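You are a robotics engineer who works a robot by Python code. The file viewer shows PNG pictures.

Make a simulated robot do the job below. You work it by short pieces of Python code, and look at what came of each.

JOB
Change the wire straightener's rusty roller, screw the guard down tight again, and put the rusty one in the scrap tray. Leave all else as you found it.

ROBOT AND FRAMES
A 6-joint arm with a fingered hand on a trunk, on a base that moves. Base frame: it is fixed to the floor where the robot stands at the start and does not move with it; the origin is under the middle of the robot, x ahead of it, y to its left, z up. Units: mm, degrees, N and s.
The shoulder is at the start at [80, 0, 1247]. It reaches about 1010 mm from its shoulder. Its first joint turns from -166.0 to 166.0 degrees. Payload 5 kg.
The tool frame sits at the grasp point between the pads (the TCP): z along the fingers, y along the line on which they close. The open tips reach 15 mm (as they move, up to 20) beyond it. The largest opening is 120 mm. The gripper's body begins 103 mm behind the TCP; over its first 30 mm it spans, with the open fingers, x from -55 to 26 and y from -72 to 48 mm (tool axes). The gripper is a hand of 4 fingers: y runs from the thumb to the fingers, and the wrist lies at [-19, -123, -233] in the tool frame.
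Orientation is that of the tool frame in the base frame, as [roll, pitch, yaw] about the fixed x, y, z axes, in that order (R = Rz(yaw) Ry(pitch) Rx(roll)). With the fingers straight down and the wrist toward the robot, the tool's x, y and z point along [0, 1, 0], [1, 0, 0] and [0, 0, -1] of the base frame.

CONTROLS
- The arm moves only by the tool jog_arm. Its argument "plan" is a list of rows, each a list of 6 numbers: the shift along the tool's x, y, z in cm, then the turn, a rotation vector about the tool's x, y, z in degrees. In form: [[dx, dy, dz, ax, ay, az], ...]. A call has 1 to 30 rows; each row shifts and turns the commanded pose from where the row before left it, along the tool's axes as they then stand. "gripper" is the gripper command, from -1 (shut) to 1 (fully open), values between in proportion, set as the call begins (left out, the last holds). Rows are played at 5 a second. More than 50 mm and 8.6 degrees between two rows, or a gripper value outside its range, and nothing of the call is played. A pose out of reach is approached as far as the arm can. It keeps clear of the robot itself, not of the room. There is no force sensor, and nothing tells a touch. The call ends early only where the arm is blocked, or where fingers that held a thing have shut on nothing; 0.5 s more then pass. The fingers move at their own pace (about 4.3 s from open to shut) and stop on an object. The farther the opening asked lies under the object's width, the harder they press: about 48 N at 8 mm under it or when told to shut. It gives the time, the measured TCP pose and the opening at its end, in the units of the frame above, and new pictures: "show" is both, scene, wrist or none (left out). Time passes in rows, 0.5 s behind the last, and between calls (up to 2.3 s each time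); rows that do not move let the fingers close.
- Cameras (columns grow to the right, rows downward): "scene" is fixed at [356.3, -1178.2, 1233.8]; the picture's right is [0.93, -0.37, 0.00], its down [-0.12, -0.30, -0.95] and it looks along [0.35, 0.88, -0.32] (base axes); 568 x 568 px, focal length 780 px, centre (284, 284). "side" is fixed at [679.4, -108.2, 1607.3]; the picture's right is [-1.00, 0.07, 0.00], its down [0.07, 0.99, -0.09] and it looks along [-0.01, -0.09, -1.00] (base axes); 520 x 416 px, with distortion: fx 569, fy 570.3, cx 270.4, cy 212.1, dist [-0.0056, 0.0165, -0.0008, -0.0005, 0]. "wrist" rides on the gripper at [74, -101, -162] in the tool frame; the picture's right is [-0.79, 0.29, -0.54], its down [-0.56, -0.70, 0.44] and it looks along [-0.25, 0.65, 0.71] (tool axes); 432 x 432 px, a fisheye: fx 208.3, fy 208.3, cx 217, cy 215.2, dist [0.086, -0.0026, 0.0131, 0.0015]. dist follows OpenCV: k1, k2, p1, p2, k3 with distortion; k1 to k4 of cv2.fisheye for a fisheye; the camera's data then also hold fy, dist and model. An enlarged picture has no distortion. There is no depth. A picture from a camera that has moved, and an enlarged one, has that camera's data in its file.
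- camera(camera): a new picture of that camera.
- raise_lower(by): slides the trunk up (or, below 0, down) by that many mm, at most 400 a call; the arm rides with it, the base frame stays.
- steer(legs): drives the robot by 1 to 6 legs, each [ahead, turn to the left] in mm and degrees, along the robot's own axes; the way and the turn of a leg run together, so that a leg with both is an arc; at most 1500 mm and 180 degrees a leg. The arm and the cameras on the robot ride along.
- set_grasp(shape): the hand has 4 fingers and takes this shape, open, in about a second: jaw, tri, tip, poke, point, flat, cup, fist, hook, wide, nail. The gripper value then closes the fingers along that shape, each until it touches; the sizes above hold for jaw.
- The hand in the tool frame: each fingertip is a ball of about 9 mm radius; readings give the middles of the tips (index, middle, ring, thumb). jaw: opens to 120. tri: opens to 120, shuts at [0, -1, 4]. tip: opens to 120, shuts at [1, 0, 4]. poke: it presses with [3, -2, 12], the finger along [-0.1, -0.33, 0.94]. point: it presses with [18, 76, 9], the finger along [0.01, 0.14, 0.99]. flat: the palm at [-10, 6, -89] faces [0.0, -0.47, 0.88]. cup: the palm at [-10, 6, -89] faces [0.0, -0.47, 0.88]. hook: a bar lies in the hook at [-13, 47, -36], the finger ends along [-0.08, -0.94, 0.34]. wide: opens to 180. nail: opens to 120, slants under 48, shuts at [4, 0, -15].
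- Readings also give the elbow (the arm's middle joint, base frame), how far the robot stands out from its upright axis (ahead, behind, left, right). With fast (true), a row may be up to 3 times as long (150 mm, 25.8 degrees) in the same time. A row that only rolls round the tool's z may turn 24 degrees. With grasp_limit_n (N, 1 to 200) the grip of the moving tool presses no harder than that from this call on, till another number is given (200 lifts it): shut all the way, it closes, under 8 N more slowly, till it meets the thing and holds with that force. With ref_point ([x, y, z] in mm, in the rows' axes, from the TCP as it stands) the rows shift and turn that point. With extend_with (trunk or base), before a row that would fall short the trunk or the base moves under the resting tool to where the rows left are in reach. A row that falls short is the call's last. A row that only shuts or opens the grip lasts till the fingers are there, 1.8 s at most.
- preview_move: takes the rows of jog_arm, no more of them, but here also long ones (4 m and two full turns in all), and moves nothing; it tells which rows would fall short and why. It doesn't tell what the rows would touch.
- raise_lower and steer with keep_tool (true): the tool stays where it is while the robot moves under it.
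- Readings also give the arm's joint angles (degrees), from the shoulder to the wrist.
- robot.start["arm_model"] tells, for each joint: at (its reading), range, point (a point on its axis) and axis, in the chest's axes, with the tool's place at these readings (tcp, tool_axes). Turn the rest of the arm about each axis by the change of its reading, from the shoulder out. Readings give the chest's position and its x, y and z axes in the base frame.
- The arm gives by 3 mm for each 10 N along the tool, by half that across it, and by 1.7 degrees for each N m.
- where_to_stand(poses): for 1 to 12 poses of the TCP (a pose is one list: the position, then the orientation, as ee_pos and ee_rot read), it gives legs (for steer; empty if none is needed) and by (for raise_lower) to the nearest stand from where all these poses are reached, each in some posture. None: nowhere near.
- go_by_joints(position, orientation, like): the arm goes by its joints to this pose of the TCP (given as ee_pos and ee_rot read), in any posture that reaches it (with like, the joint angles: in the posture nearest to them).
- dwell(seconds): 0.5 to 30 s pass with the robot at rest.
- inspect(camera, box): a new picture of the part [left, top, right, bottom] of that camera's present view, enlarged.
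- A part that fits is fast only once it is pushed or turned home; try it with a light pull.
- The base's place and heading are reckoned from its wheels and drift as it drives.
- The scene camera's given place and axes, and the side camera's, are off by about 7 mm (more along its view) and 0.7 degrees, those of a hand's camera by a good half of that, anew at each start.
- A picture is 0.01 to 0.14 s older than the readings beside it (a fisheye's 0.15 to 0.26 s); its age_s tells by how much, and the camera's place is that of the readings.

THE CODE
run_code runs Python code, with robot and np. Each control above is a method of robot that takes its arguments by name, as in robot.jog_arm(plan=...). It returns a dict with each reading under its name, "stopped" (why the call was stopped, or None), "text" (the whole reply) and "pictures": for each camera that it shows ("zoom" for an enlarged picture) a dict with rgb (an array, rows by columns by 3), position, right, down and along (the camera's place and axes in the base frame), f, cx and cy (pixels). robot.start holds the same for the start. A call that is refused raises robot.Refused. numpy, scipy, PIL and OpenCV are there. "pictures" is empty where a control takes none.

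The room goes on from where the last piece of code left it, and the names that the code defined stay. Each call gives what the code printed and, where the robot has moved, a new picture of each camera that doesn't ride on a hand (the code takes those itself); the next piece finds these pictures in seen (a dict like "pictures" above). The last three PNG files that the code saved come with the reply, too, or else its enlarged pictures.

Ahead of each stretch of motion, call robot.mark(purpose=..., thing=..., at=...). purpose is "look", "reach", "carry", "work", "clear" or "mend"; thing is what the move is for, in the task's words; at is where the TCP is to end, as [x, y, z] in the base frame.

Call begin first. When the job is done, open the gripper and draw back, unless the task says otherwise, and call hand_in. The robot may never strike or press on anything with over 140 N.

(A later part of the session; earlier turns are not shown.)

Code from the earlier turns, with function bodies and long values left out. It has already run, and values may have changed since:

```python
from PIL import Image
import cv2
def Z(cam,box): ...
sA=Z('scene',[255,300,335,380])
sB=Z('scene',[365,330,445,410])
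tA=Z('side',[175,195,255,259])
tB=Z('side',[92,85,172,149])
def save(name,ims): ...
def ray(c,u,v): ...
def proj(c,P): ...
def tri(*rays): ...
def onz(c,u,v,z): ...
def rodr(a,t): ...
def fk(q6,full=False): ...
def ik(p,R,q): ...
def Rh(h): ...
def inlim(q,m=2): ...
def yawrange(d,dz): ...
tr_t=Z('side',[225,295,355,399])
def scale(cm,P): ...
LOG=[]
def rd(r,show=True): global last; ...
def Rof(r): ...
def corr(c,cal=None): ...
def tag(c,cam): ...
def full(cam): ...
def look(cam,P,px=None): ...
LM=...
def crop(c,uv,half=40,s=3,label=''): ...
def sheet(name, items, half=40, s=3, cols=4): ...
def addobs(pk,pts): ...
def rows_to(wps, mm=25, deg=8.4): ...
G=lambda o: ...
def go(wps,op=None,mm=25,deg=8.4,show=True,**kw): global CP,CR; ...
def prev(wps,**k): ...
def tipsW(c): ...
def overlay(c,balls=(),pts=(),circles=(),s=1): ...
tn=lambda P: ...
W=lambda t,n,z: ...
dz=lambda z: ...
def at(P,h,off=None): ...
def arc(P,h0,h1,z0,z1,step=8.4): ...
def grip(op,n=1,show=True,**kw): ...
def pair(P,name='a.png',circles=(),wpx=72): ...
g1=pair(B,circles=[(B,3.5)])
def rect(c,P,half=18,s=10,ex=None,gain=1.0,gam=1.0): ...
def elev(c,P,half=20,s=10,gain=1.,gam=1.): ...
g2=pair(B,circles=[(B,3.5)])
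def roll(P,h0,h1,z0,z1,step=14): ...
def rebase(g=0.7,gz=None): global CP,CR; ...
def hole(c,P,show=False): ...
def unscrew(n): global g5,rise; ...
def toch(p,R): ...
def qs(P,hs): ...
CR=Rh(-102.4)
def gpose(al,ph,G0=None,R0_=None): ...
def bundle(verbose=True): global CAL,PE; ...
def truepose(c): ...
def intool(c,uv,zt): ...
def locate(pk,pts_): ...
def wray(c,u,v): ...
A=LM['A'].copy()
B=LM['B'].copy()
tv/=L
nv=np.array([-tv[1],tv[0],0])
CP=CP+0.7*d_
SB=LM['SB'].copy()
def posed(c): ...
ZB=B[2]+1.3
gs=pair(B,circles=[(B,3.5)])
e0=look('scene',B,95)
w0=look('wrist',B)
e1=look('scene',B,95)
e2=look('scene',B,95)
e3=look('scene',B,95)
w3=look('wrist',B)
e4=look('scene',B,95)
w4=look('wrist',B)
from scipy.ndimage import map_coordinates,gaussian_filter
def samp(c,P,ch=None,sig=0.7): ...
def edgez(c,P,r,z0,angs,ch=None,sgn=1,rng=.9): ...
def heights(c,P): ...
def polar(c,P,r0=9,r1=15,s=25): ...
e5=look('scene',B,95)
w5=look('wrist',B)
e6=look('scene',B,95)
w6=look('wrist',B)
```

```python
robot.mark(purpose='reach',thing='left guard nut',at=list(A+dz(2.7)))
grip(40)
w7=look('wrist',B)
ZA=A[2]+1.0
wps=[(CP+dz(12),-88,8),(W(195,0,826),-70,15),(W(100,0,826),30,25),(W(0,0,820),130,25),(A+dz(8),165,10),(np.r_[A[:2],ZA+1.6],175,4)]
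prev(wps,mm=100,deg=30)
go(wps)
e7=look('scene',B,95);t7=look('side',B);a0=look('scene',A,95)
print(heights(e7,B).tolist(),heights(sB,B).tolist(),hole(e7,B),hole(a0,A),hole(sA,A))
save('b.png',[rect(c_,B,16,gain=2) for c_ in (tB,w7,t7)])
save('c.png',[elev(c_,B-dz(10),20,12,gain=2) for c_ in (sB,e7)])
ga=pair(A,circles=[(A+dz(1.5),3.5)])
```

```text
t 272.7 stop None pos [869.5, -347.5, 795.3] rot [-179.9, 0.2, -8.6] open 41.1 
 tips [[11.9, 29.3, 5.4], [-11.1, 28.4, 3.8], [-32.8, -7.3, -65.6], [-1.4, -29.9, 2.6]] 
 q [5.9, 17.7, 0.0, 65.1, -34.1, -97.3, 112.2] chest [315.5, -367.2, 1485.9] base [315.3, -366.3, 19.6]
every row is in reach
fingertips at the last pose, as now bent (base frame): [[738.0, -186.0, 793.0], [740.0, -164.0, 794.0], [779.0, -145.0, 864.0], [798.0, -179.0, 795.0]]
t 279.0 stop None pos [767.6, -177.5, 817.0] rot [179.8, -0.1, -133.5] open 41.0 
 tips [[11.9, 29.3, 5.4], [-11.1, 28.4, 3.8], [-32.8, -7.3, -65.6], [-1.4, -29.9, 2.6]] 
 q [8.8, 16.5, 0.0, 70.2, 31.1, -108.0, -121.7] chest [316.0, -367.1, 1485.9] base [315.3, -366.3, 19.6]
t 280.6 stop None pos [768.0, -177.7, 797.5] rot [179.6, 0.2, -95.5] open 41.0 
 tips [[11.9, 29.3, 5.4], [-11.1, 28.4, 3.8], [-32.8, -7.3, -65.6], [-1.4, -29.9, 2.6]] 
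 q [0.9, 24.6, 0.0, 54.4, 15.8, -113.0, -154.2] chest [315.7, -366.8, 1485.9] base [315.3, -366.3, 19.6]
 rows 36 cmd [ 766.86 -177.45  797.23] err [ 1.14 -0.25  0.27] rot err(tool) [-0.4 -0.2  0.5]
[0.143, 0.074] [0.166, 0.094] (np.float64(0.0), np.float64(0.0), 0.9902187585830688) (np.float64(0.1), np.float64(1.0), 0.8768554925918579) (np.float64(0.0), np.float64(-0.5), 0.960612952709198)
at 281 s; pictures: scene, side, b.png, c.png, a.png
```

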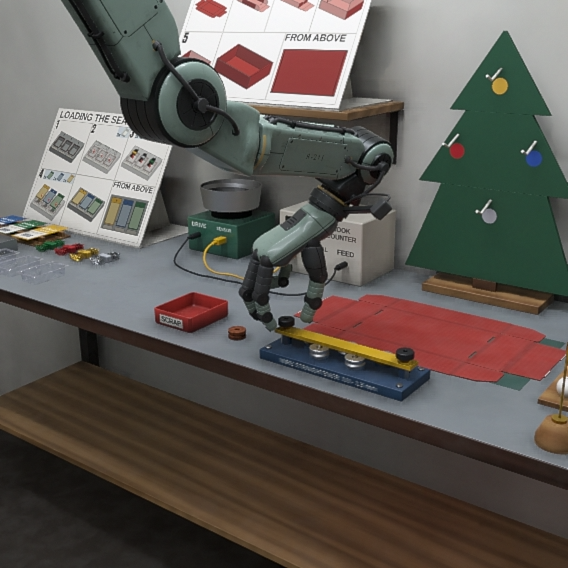

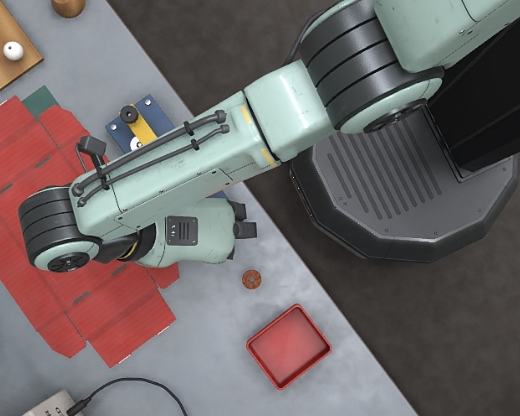

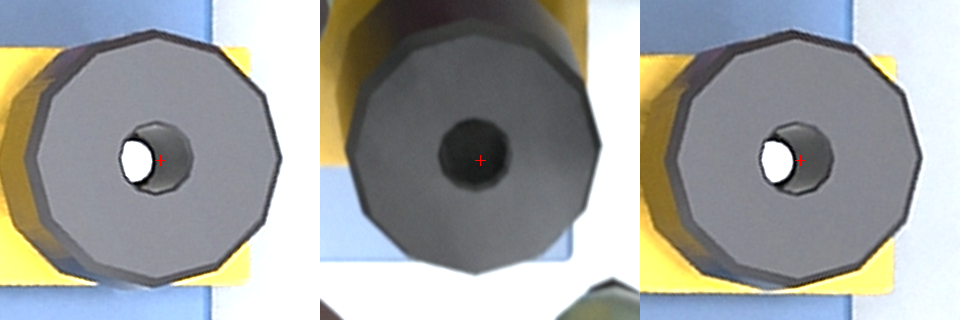

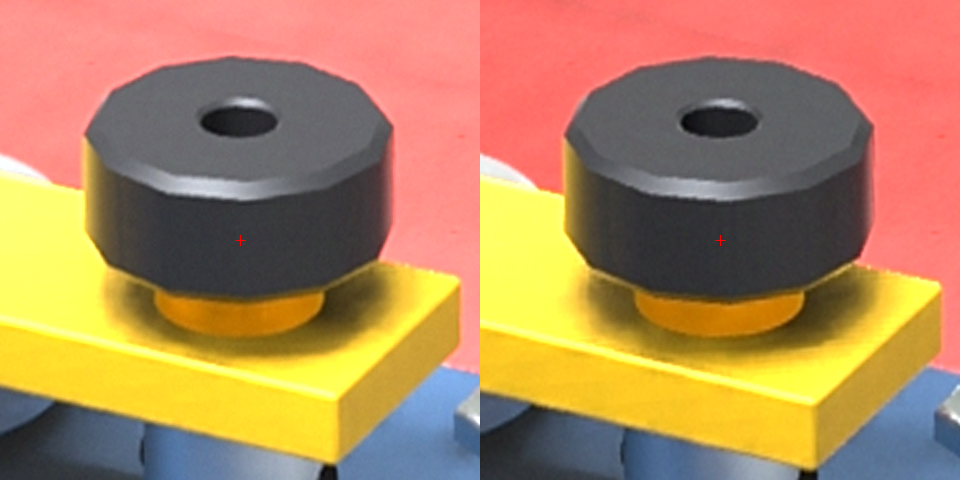

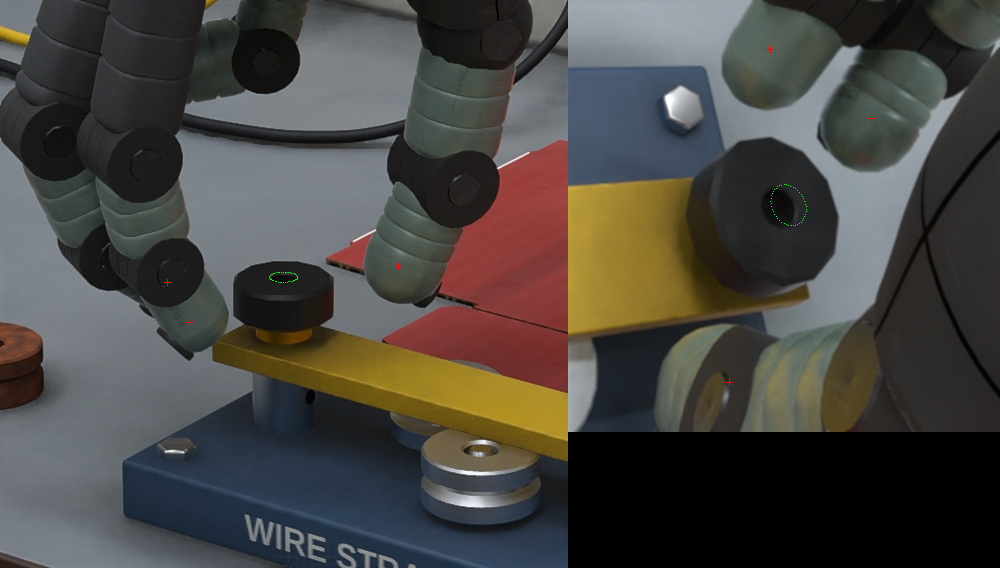

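```python
def shift(c0,c1,box):
    l,t,r,b=box
    def pre(c):
        g=gaussian_filter(c['rgb'].astype(np.float32).mean(2),1.2);return np.hypot(*np.gradient(np.log(g+10)))[t:b,l:r].astype(np.float32)
    M=np.eye(2,3,dtype=np.float32);cc,M=cv2.findTransformECC(pre(c0),pre(c1),M,cv2.MOTION_TRANSLATION,(3,100,1e-6),None,1);return (M[:,2]/4.8).round(3).tolist(),round(cc,3)
for i in range(2):
    sB2=Z('scene',[365,330,445,410])
    print('nut',shift(sB,sB2,(205,112,365,200)),'bolt',shift(sB,sB2,(205,370,285,420)))
qs(np.r_[A[:2],796.5],[-135,-130,-125,-120,-112,175,180,185,190])
prev(roll(A,175,-125,ZA+1.6,ZA+.7)[:30])
```

```text
nut ([0.01899999938905239, 0.035999998450279236], 0.987) bolt ([0.03700000047683716, 0.020999999716877937], 0.989)
nut ([0.01899999938905239, 0.03799999877810478], 0.987) bolt ([0.035999998450279236, 0.023000000044703484], 0.988)
-135 True [ -11.   23.   58.  -10. -116.  164.]
-130 True [ -12.   22.   59.  -12. -116.  160.]
-125 True [ -13.   21.   61.  -15. -115.  155.]
-120 True [ -14.   20.   62.  -17. -115.  151.]
-112 True [ -16.   18.   65.  -21. -114.  144.]
175 True [   1.   24.   55.   15. -113. -154.]
180 True [  -0.   25.   55.   13. -114. -158.]
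185 True [  -2.   25.   54.   11. -114. -163.]
190 True [  -3.   25.   54.    8. -115. -167.]
every row is in reach
fingertips at the last pose, as now bent (base frame): [[761.0, -208.0, 792.0], [742.0, -194.0, 793.0], [746.0, -152.0, 863.0], [785.0, -152.0, 794.0]]
at 281 s; pictures: scene, side, 620_zoom.png, 621_zoom.png
```

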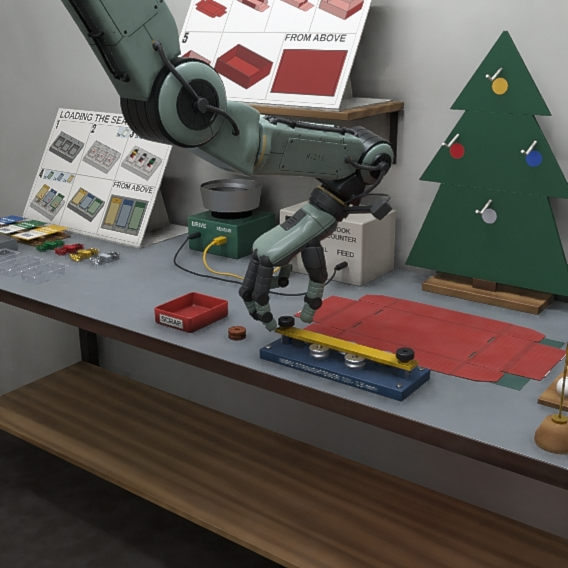

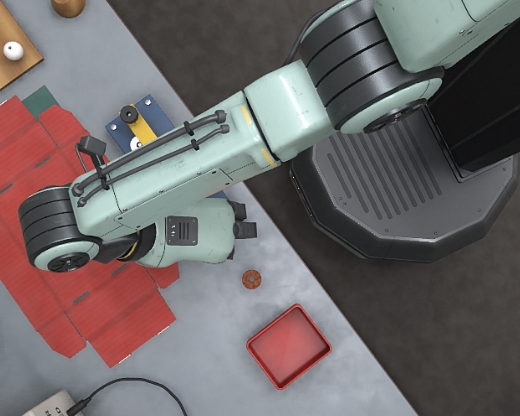

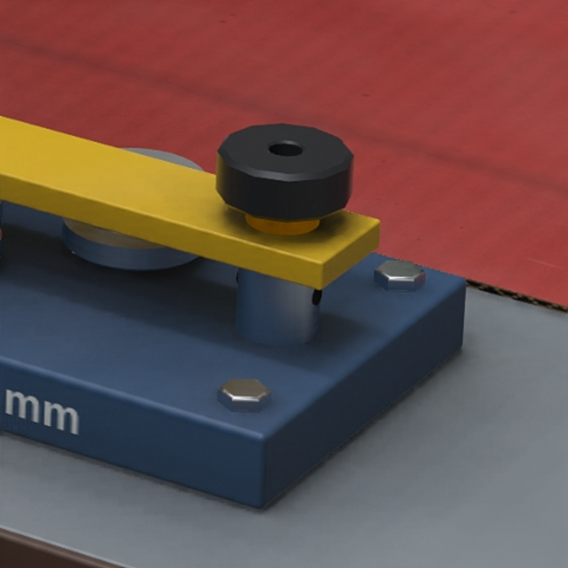

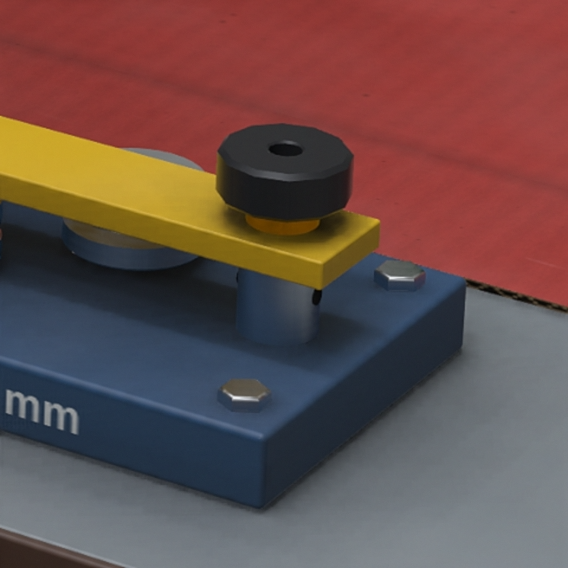

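```python
robot.mark(purpose='work',thing='left guard nut (tighten)',at=[A[0],A[1],ZA])
CP=CP+np.array([.5,0,0])
grip(0,grasp_limit_n=12,show=False)
go(roll(A,175,-108,ZA+1.5,ZA+.6),show=False)
grip(40,show=False)
go(roll(A,-108,115,ZA+.6,ZA+.9,18))
a1=look('scene',A,95);h=hole(a1,A);print(h)
assert abs(h[1]+.5-.78)<.2
grip(0,grasp_limit_n=12,show=False)
go(roll(A,115,-85,ZA+.8,ZA+.1),show=False)
grip(40,show=False)
go(roll(A,-85,125,ZA+.2,ZA+.4,18))
a2=look('scene',A,95);h=hole(a2,A);print(h)
assert abs(h[1]+.5-.22)<.2
grip(0,grasp_limit_n=28)
go(arc(A,125,41,ZA+.3,ZA)+arc(A,41,-62,ZA,ZA,step=6))
a3=look('scene',A,95);wa3=look('wrist',A)
ga=pair(A,circles=[(A,3.5)])
save('b.png',[rect(c_,A,16,gain=2) for c_ in (tA,wa3)])
```

```text
t 292.9 stop None pos [767.7, -175.7, 796.6] rot [179.7, 0.0, -155.5] open 40.1 
 tips [[12.0, 27.6, 5.5], [-12.0, 29.3, 4.6], [-33.6, -9.0, -65.0], [-0.7, -29.6, 3.2]] 
 q [12.1, 10.9, 0.0, 74.5, 35.7, -96.5, -106.4] chest [314.5, -367.7, 1486.9] base [315.2, -366.3, 19.6]
 rows 14 cmd [ 766.86 -177.45  796.53] err [0.84 1.75 0.07] rot err(tool) [-0.3 -0.   0.5]
(np.float64(0.1), np.float64(0.2), 0.9406041502952576)
t 304.0 stop None pos [768.0, -177.0, 795.6] rot [179.8, 0.1, -145.4] open 39.9 
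 tips [[10.6, 29.4, 5.5], [-11.0, 28.8, 4.4], [-33.5, -8.8, -66.4], [0.8, -30.1, 3.4]] 
 q [10.7, 13.7, 0.0, 70.8, 33.7, -100.5, -114.3] chest [315.0, -367.8, 1487.2] base [315.2, -366.3, 19.6]
 rows 13 cmd [ 766.86 -177.45  796.03] err [ 1.14  0.45 -0.43] rot err(tool) [-0.2 -0.1  0.4]
(np.float64(0.1), np.float64(-0.3), 0.93437659740448)
t 305.7 stop None pos [768.4, -177.3, 795.3] rot [179.9, 0.0, -145.6] open 15.9 
 tips [[11.1, 17.6, 4.2], [-11.2, 14.3, 4.4], [-33.1, -8.3, -72.3], [-0.1, -18.5, 3.0]] 
 q [10.7, 13.8, 0.0, 70.6, 33.6, -100.4, -114.0] chest [315.3, -367.8, 1487.2] base [315.3, -366.3, 19.6]
t 311.7 stop None pos [763.1, -178.1, 795.9] rot [-180.0, 0.4, 28.2] open 14.8 
 tips [[11.6, 17.6, 4.0], [-13.8, 13.8, 4.6], [-32.8, -5.0, -78.9], [-3.4, -18.3, 3.4]] 
 q [-21.5, 3.1, 0.0, 84.4, -36.0, -95.9, 101.8] chest [313.9, -366.9, 1486.0] base [315.3, -366.3, 19.6]
 rows 28 cmd [ 766.86 -177.45  795.63] err [-3.76 -0.65  0.27] rot err(tool) [-0.  -0.4 -0.2]
at 312 s; pictures: scene, side, a.png, b.png
```

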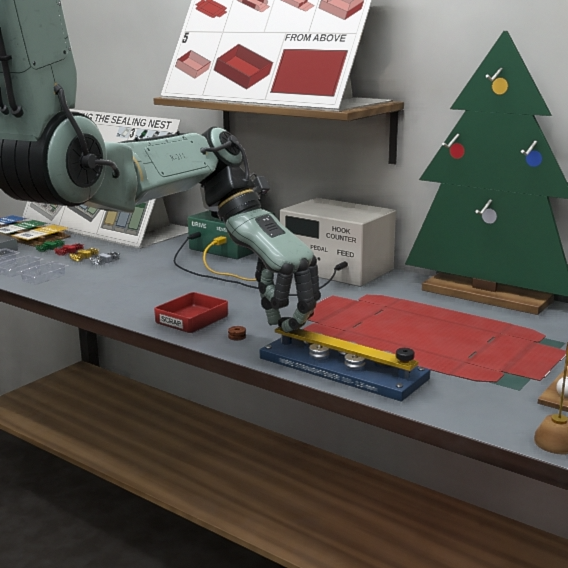

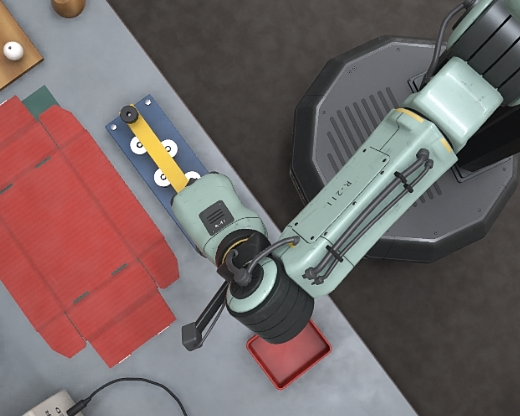

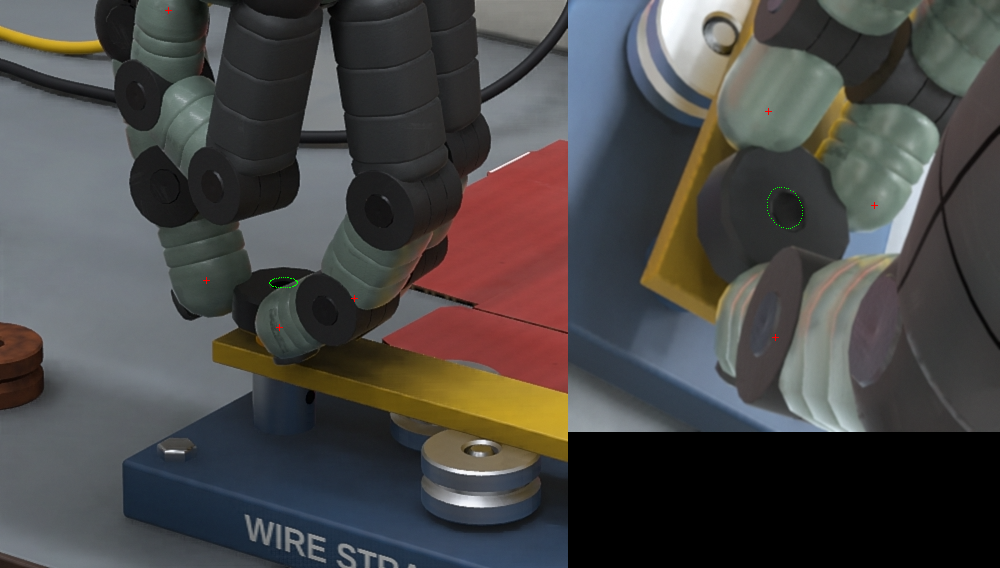

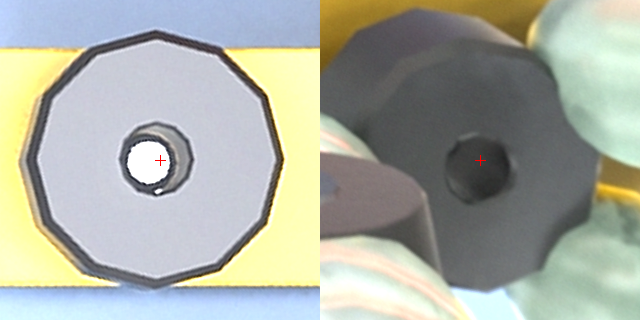

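```python
K=LM['K'].copy();HK=-35;OT=np.array([.7,-1.2,0]);K0=at([K[0],K[1],755.0],HK,OT)
robot.mark(purpose='clear',thing='left guard nut',at=list(A+dz(25)))
grip(40)
robot.mark(purpose='reach',thing='rusty roller',at=list(K0))
go([(CP+dz(12),-60,7),(W(-10,0,822),-56,15),(W(-85,1,822),HK-3,25),(K0+dz(58),HK,15)])
rd(robot.set_grasp(shape='tip'),False)
go([(K0+dz(17),HK,5)],op=42)
sA2=Z('scene',[255,300,335,380]);sA2['cam']='scene';tA2=look('side',A);wA2=look('wrist',A)
save('b.png',[rect(c_,A,16,gain=2) for c_ in (tA,tA2,wA2)])
fs=look('scene',K+dz(10),95);fw=look('wrist',K+dz(5),72)
save('a.png',[overlay(fs,tipsW(fs)[[0,3]]),overlay(fw,tipsW(fw)[[0,3]],circles=[(K,4.6)])])
save('c.png',[rect(fw,K,20),elev(sA,A-dz(10),20,gain=2),elev(sA2,A-dz(10),20,gain=2)])
```

```text
t 313.2 stop None pos [768.3, -177.0, 796.2] rot [-179.9, 0.1, 27.6] open 40.8 
 tips [[10.5, 29.4, 4.9], [-10.5, 29.4, 5.0], [-32.8, -7.8, -65.6], [-0.3, -29.5, 2.9]] 
 q [-21.4, 3.5, 0.0, 84.0, -35.9, -96.0, 102.1] chest [315.1, -367.5, 1486.0] base [315.3, -366.3, 19.6]
t 315.8 stop None pos [719.2, -93.1, 813.3] rot [-179.8, 0.0, 54.6] open 40.5 
 tips [[10.5, 29.4, 4.9], [-10.5, 29.4, 5.0], [-32.6, -8.7, -66.3], [-0.3, -29.5, 2.9]] 
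 q [-34.6, -0.8, 0.0, 91.8, -36.8, -90.6, 89.2] chest [315.1, -367.3, 1486.0] base [315.3, -366.3, 19.6]
 rows 10 cmd [718.31 -93.15 813.  ] err [0.89 0.05 0.3 ] rot err(tool) [0.2 0.  0.4]
t 318.9 stop None pos [719.1, -92.1, 771.7] rot [-179.8, -0.2, 54.4] open 42.8 
 tips [[0.0, 29.8, 4.6], [-12.3, -4.2, -55.3], [-33.3, -9.3, -64.2], [-0.3, -31.8, 3.7]] 
 q [-34.6, 0.1, 0.0, 83.8, -37.0, -85.0, 93.5] chest [315.2, -367.4, 1486.0] base [315.3, -366.3, 19.6]
 rows 9 cmd [718.31 -93.15 772.  ] err [ 0.79  1.05 -0.3 ] rot err(tool) [0.2 0.2 0.6]
at 319 s; pictures: scene, side, b.png, a.png, c.png
```

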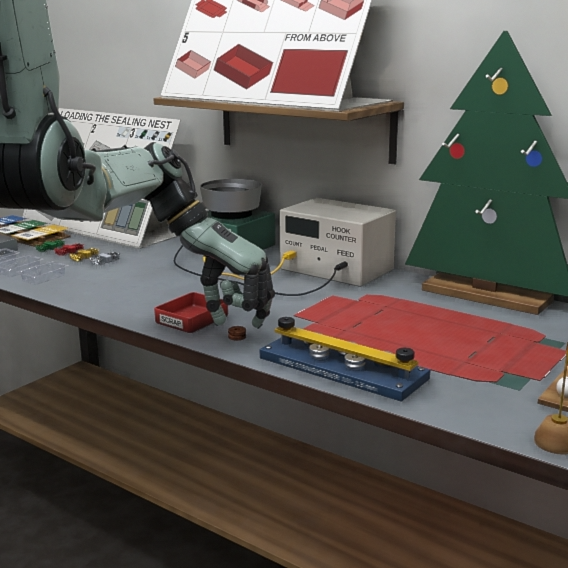

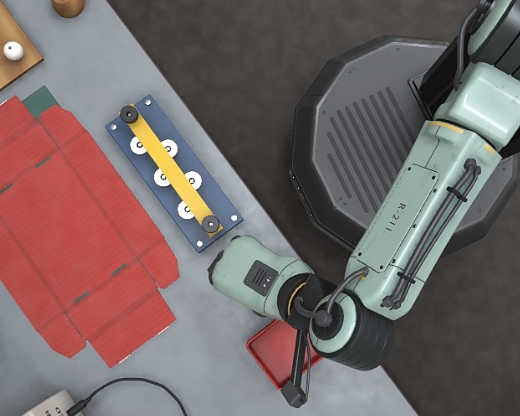

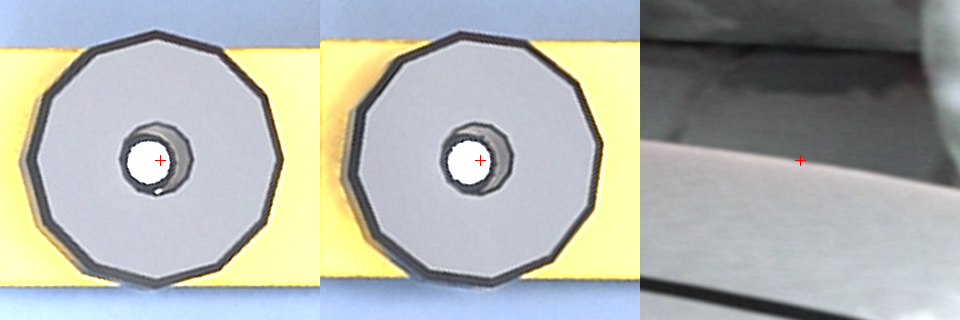

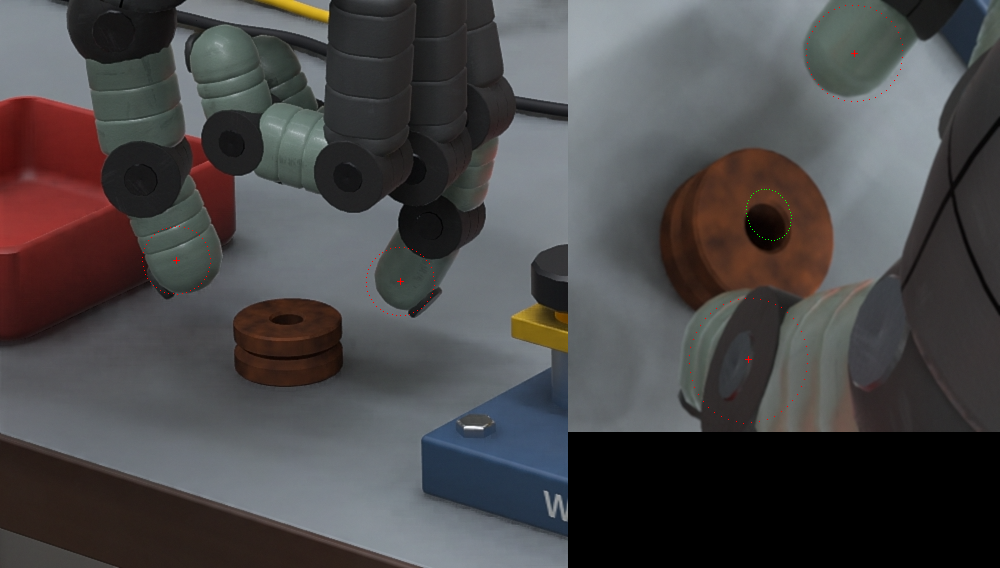

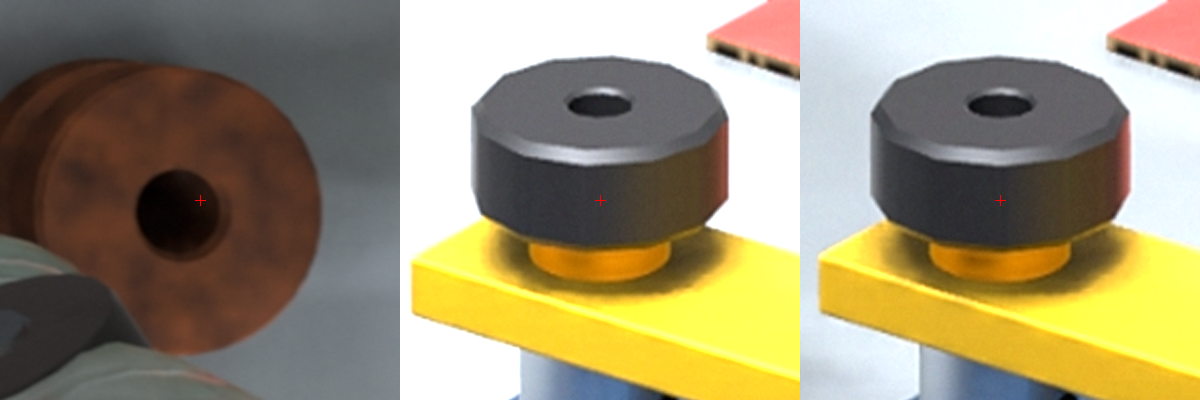

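```python
print('nutA',shift(sA,sA2,(150,105,295,185)),'bolt',shift(sA,sA2,(65,310,130,360)))
k_=intool(fw,(200,228),17.6);print(k_)
tgt=CP+CR@np.array([k_[0]-.7,k_[1]+1.2,17.0]);print(tgt)
go([(tgt,HK,6)],op=37)
grip(0,grasp_limit_n=10)
gt=pair(K)
tc=[onz(corr(tr_t),*p,767) for p in ((287,35),(428,218),(222,380),(85,202))];TC=np.mean(tc,0);print([tn(p) for p in tc],TC)
```

```text
nutA ([0.020999999716877937, 0.026000000536441803], 0.971) bolt ([0.02800000086426735, 0.017999999225139618], 0.98)
[-1.47 -3.47 17.6 ]
[715.21 -93.62 755.  ]
t 319.9 stop None pos [716.0, -92.1, 755.6] rot [-179.9, 0.0, 54.6] open 38.7 
 tips [[0.0, 26.8, 4.8], [-10.8, -5.1, -56.3], [-33.3, -9.3, -64.2], [0.1, -27.5, 2.7]] 
 q [-35.0, 0.5, 0.0, 80.5, -37.2, -82.7, 95.6] chest [315.0, -367.5, 1486.0] base [315.3, -366.3, 19.6]
 rows 3 cmd [715.21 -93.62 755.  ] err [0.79 1.52 0.6 ] rot err(tool) [0.1 0.  0.4]
t 321.4 stop None pos [716.7, -92.6, 755.2] rot [-179.9, -0.1, 54.6] open 22.7 
 tips [[1.0, 20.9, 4.8], [-10.4, -3.9, -63.3], [-33.0, -8.4, -71.4], [-0.4, -20.5, 2.6]] 
 q [-35.1, 0.4, 0.0, 80.6, -37.3, -82.8, 95.7] chest [314.9, -367.6, 1486.0] base [315.3, -366.3, 19.6]
[array([-166.1 ,  -30.31,  767.  ]), array([-248.98,  -31.45,  767.  ]), array([-250.01,   62.7 ,  767.  ]), array([-169.87,   64.38,  767.  ])] [673.18   9.8  767.  ]
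at 321 s; pictures: scene, side, a.png
```

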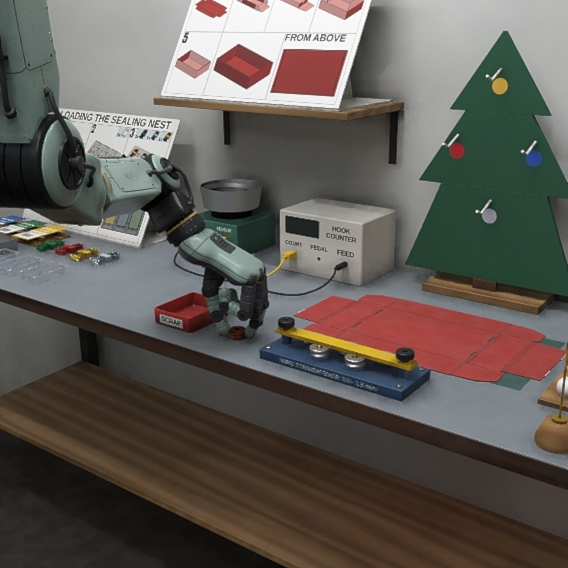

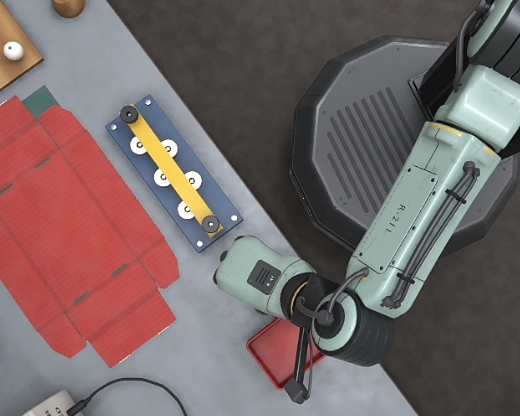

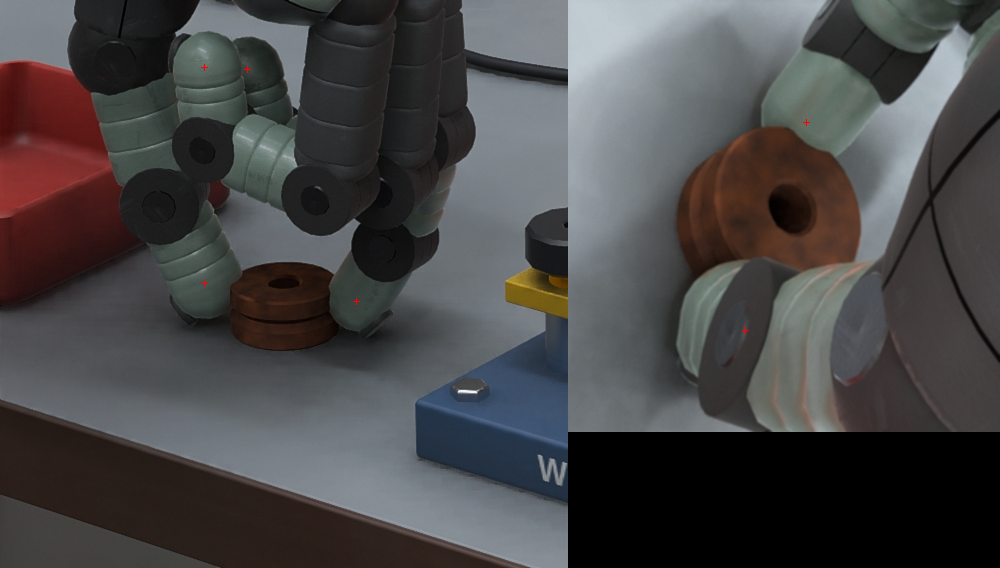

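```python
T0_=np.array([TC[0]-2.2,TC[1]-.5,758.0]);HT=-10
robot.mark(purpose='carry',thing='rusty roller into the scrap tray',at=list(T0_))
v=T0_-CP;v[2]=0
wps=[(CP+dz(10),HK,6),(CP+dz(34)+.04*v,HK+2,14),(CP+dz(46)+.25*v,HK+8,22),(CP+dz(46)+.85*v,HT-2,25),(T0_+dz(32),HT,14),(T0_+dz(6),HT,9),(T0_,HT,3)]
prev(wps)
go(wps)
gu=pair(T0_,wpx=150)
```

```text
every row is in reach
fingertips at the last pose, as now bent (base frame): [[694.0, 8.0, 753.0], [667.0, 0.0, 821.0], [659.0, -21.0, 830.0], [652.0, 14.0, 755.0]]
t 324.9 stop None pos [673.6, 11.6, 760.0] rot [180.0, -0.1, 79.6] open 22.3 
 tips [[1.0, 20.9, 4.8], [-11.4, -3.5, -69.4], [-33.6, -4.9, -77.8], [-0.4, -20.5, 2.6]] 
 q [-46.4, 2.9, 0.0, 78.5, -37.2, -74.9, 84.2] chest [314.8, -367.8, 1486.1] base [315.3, -366.3, 19.6]
 rows 16 cmd [670.98   9.3  758.  ] err [2.62 2.3  2.  ] rot err(tool) [-0.   0.1  0.4]
at 325 s; pictures: scene, side, a.png
```

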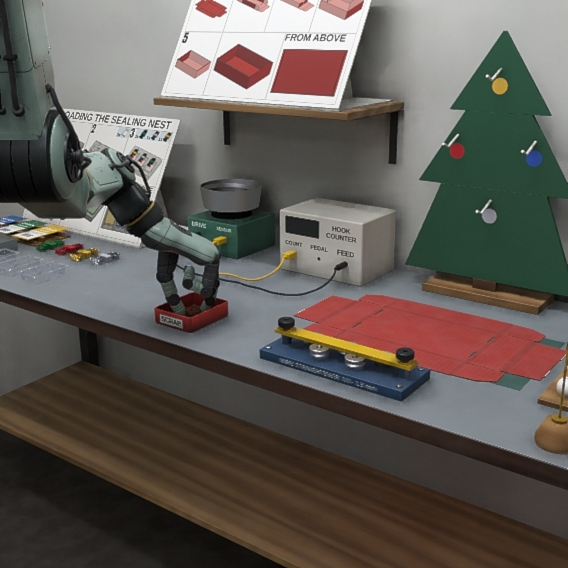

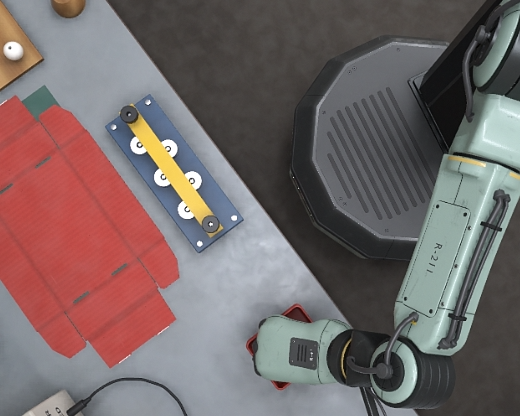

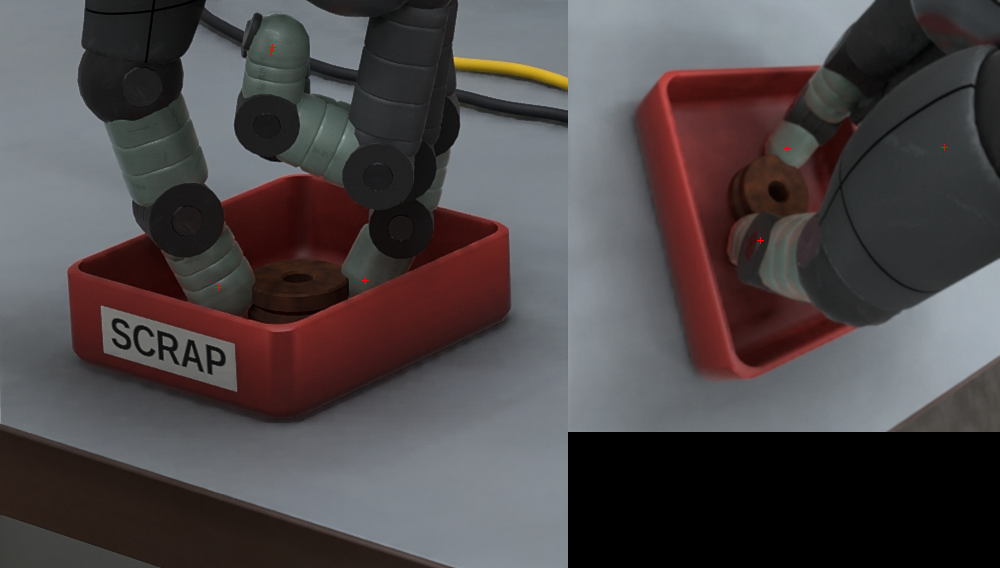

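```python
END=CP+dz(150)-70*nv
robot.mark(purpose='clear',thing='rusty roller and scrap tray',at=list(END))
grip(35,show=False)
prev([(CP+dz(45),HT,15),(END,HT+20,22)])
go([(CP+dz(16),HT,8),(CP+dz(45),HT,15)],show=False)
go([(END,HT+20,20)],op=120)
rd(robot.dwell(seconds=1.0))
f1=Z('scene',[250,280,440,420]);f2=Z('side',[90,85,260,260]);f3=look('scene',TC,110);f4=look('wrist',TC,120)
save('a.png',[f1['rgb'],f2['rgb']]);save('b.png',[f3['rgb'],f4['rgb']])
print('B',shift(sB,Z('scene',[365,330,445,410]),(205,112,365,200)),'A',shift(sA,Z('scene',[255,300,335,380]),(150,105,295,185)))
```

```text
every row is in reach
fingertips at the last pose, as now bent (base frame): [[642.0, -20.0, 904.0], [610.0, -38.0, 965.0], [611.0, -59.0, 974.0], [584.0, -30.0, 905.0]]
time_s: 327.9
ee_pos: [672.8, 11.7, 803.9]
ee_rot: [-179.9, 0.0, 79.6]
opening: 32.4
shape: tip
fingertips: [[0.9, 26.5, 4.2], [-11.3, -3.4, -57.4], [-33.2, -8.0, -66.2], [0.0, -27.3, 4.0]]
joint angles: [-46.2, 1.5, 0.0, 87.6, -36.2, -81.1, 79.4]
elbow: [409.2, -294.0, 1082.4]
joints allow a turn about the tool's z of: [100.0, -230.0]
trunk travel left (down, up): [-766.0, 74.0]
robot x, y, heading: [315.3, -366.3, 19.6]
stands out: [521.0, 296.0, 378.0, 338.0]
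chest position: [315.1, -367.4, 1486.0]
chest axes: [[0.9423, 0.3349, -0.0001], [-0.3349, 0.9423, -0.0001], [0.0, 0.0001, 1.0]]
stopped in row 4: the held thing left the tool; the commanded pose is now the measured one
Traceback (most recent call last):
  File "code68", line 5, in <module>
    go([(CP+dz(16),HT,8),(CP+dz(45),HT,15)],show=False)
    ~~^^^^^^^^^^^^^^^^^^^^^^^^^^^^^^^^^^^^^^^^^^^^^^^^^
  File "code8", line 28, in go
    if r['stopped']: print(r['text']);raise RuntimeError('stopped')
                                      ^^^^^^^^^^^^^^^^^^^^^^^^^^^^^
RuntimeError: stopped
at 328 s; pictures: scene, side
```

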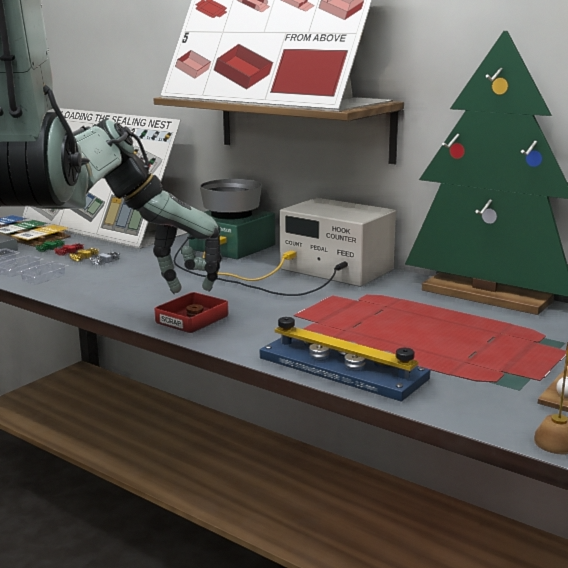

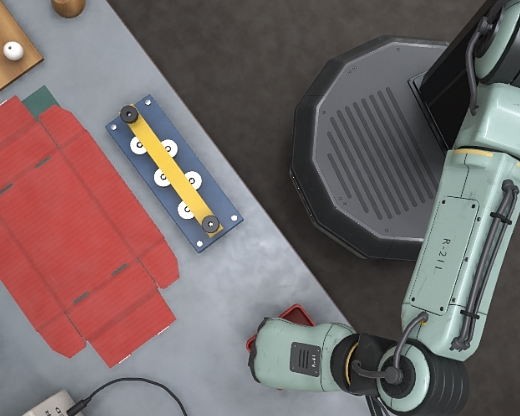

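```python
print([(l['time_s'],l['opening'],l['stopped']) for l in LOG[-3:]])
CP=np.array(last['ee_pos'],float);CR=Rof(last)
robot.mark(purpose='clear',thing='rusty roller and scrap tray',at=list(END))
go([(END,HT+20,14)],op=120)
f1=Z('scene',[250,280,440,420]);f2=Z('side',[90,85,260,260]);f3=look('scene',T0_,95);f4=look('wrist',TC,120)
print('B',shift(sB,Z('scene',[365,330,445,410]),(205,112,365,200)),'A',shift(sA,Z('scene',[255,300,335,380]),(150,105,295,185)))
save('a.png',[f1['rgb'],f2['rgb']]);save('b.png',[f3['rgb'],f4['rgb']])
```

```text
[(324.9, 22.3, None), (326.4, 40.1, None), (327.9, 32.4, 'stopped in row 4: the held thing left the tool; the commanded pose is now the measured one')]
t 330.4 stop None pos [611.8, -26.9, 908.5] rot [179.9, -0.1, 99.9] open 108.7 
 tips [[0.0, 68.7, 2.8], [-11.3, -4.1, -55.0], [-32.9, -7.4, -65.4], [0.2, -70.1, 2.2]] 
 q [-49.8, -11.8, 0.0, 118.4, -31.4, -86.1, 55.7] chest [315.0, -367.7, 1486.0] base [315.3, -366.3, 19.6]
 rows 10 cmd [611.01 -26.8  908.  ] err [ 0.79 -0.1   0.5 ] rot err(tool) [-0.1  0.1  0.1]
B ([0.012000000104308128, 0.04500000178813934], 0.993) A ([0.014000000432133675, 0.029999999329447746], 0.975)
at 332 s; pictures: scene, side, a.png, b.png
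```

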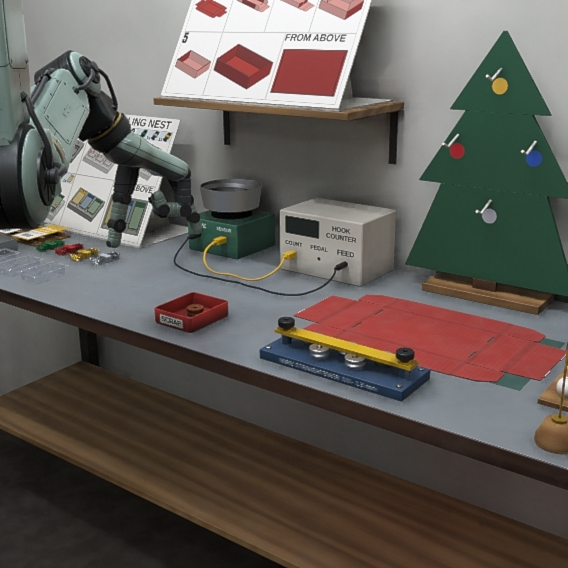

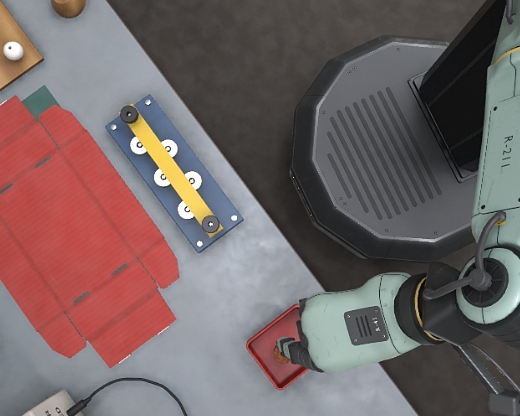

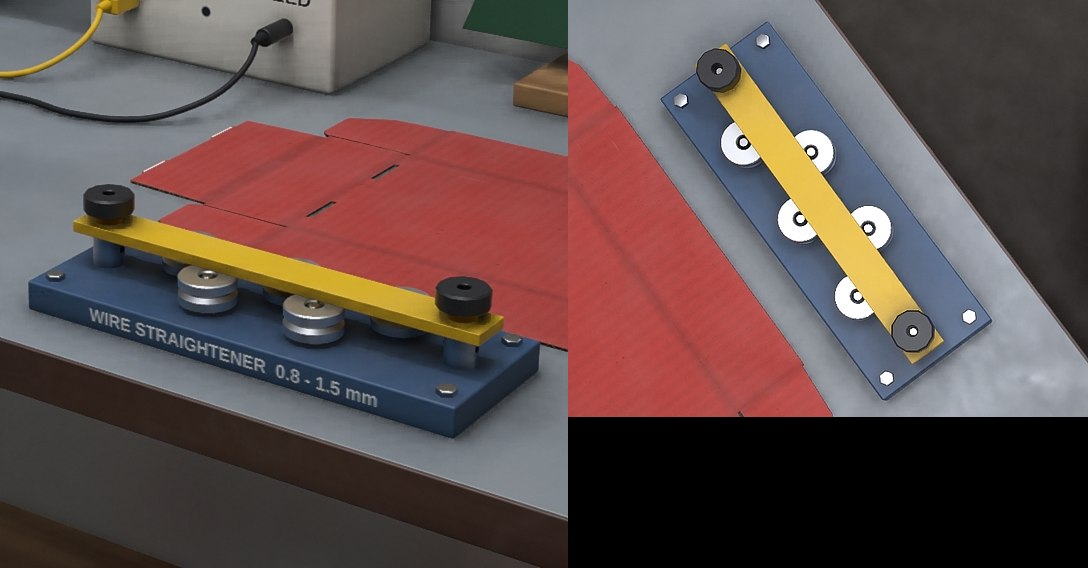

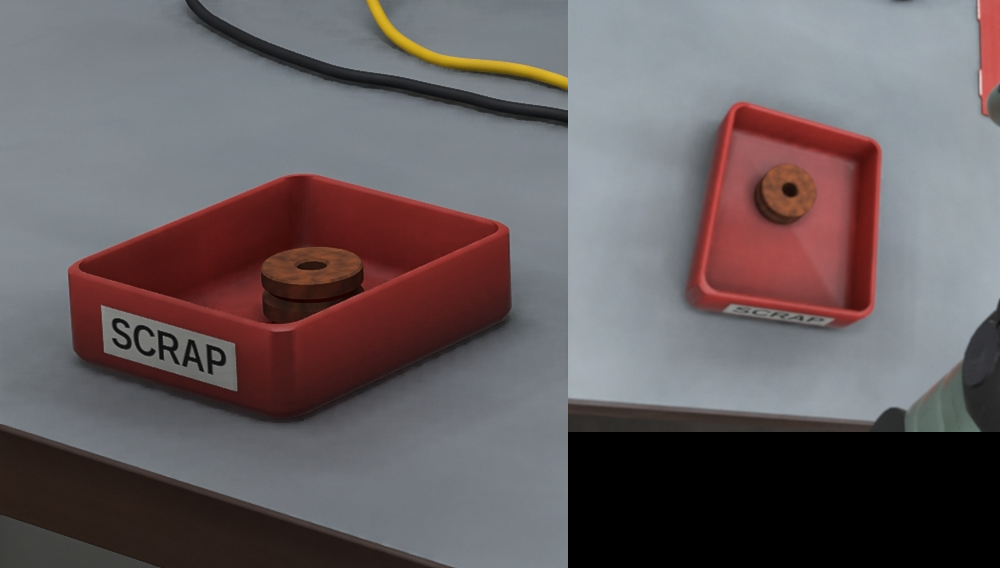

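Request:
hand_in()

```text
Handed in.
```

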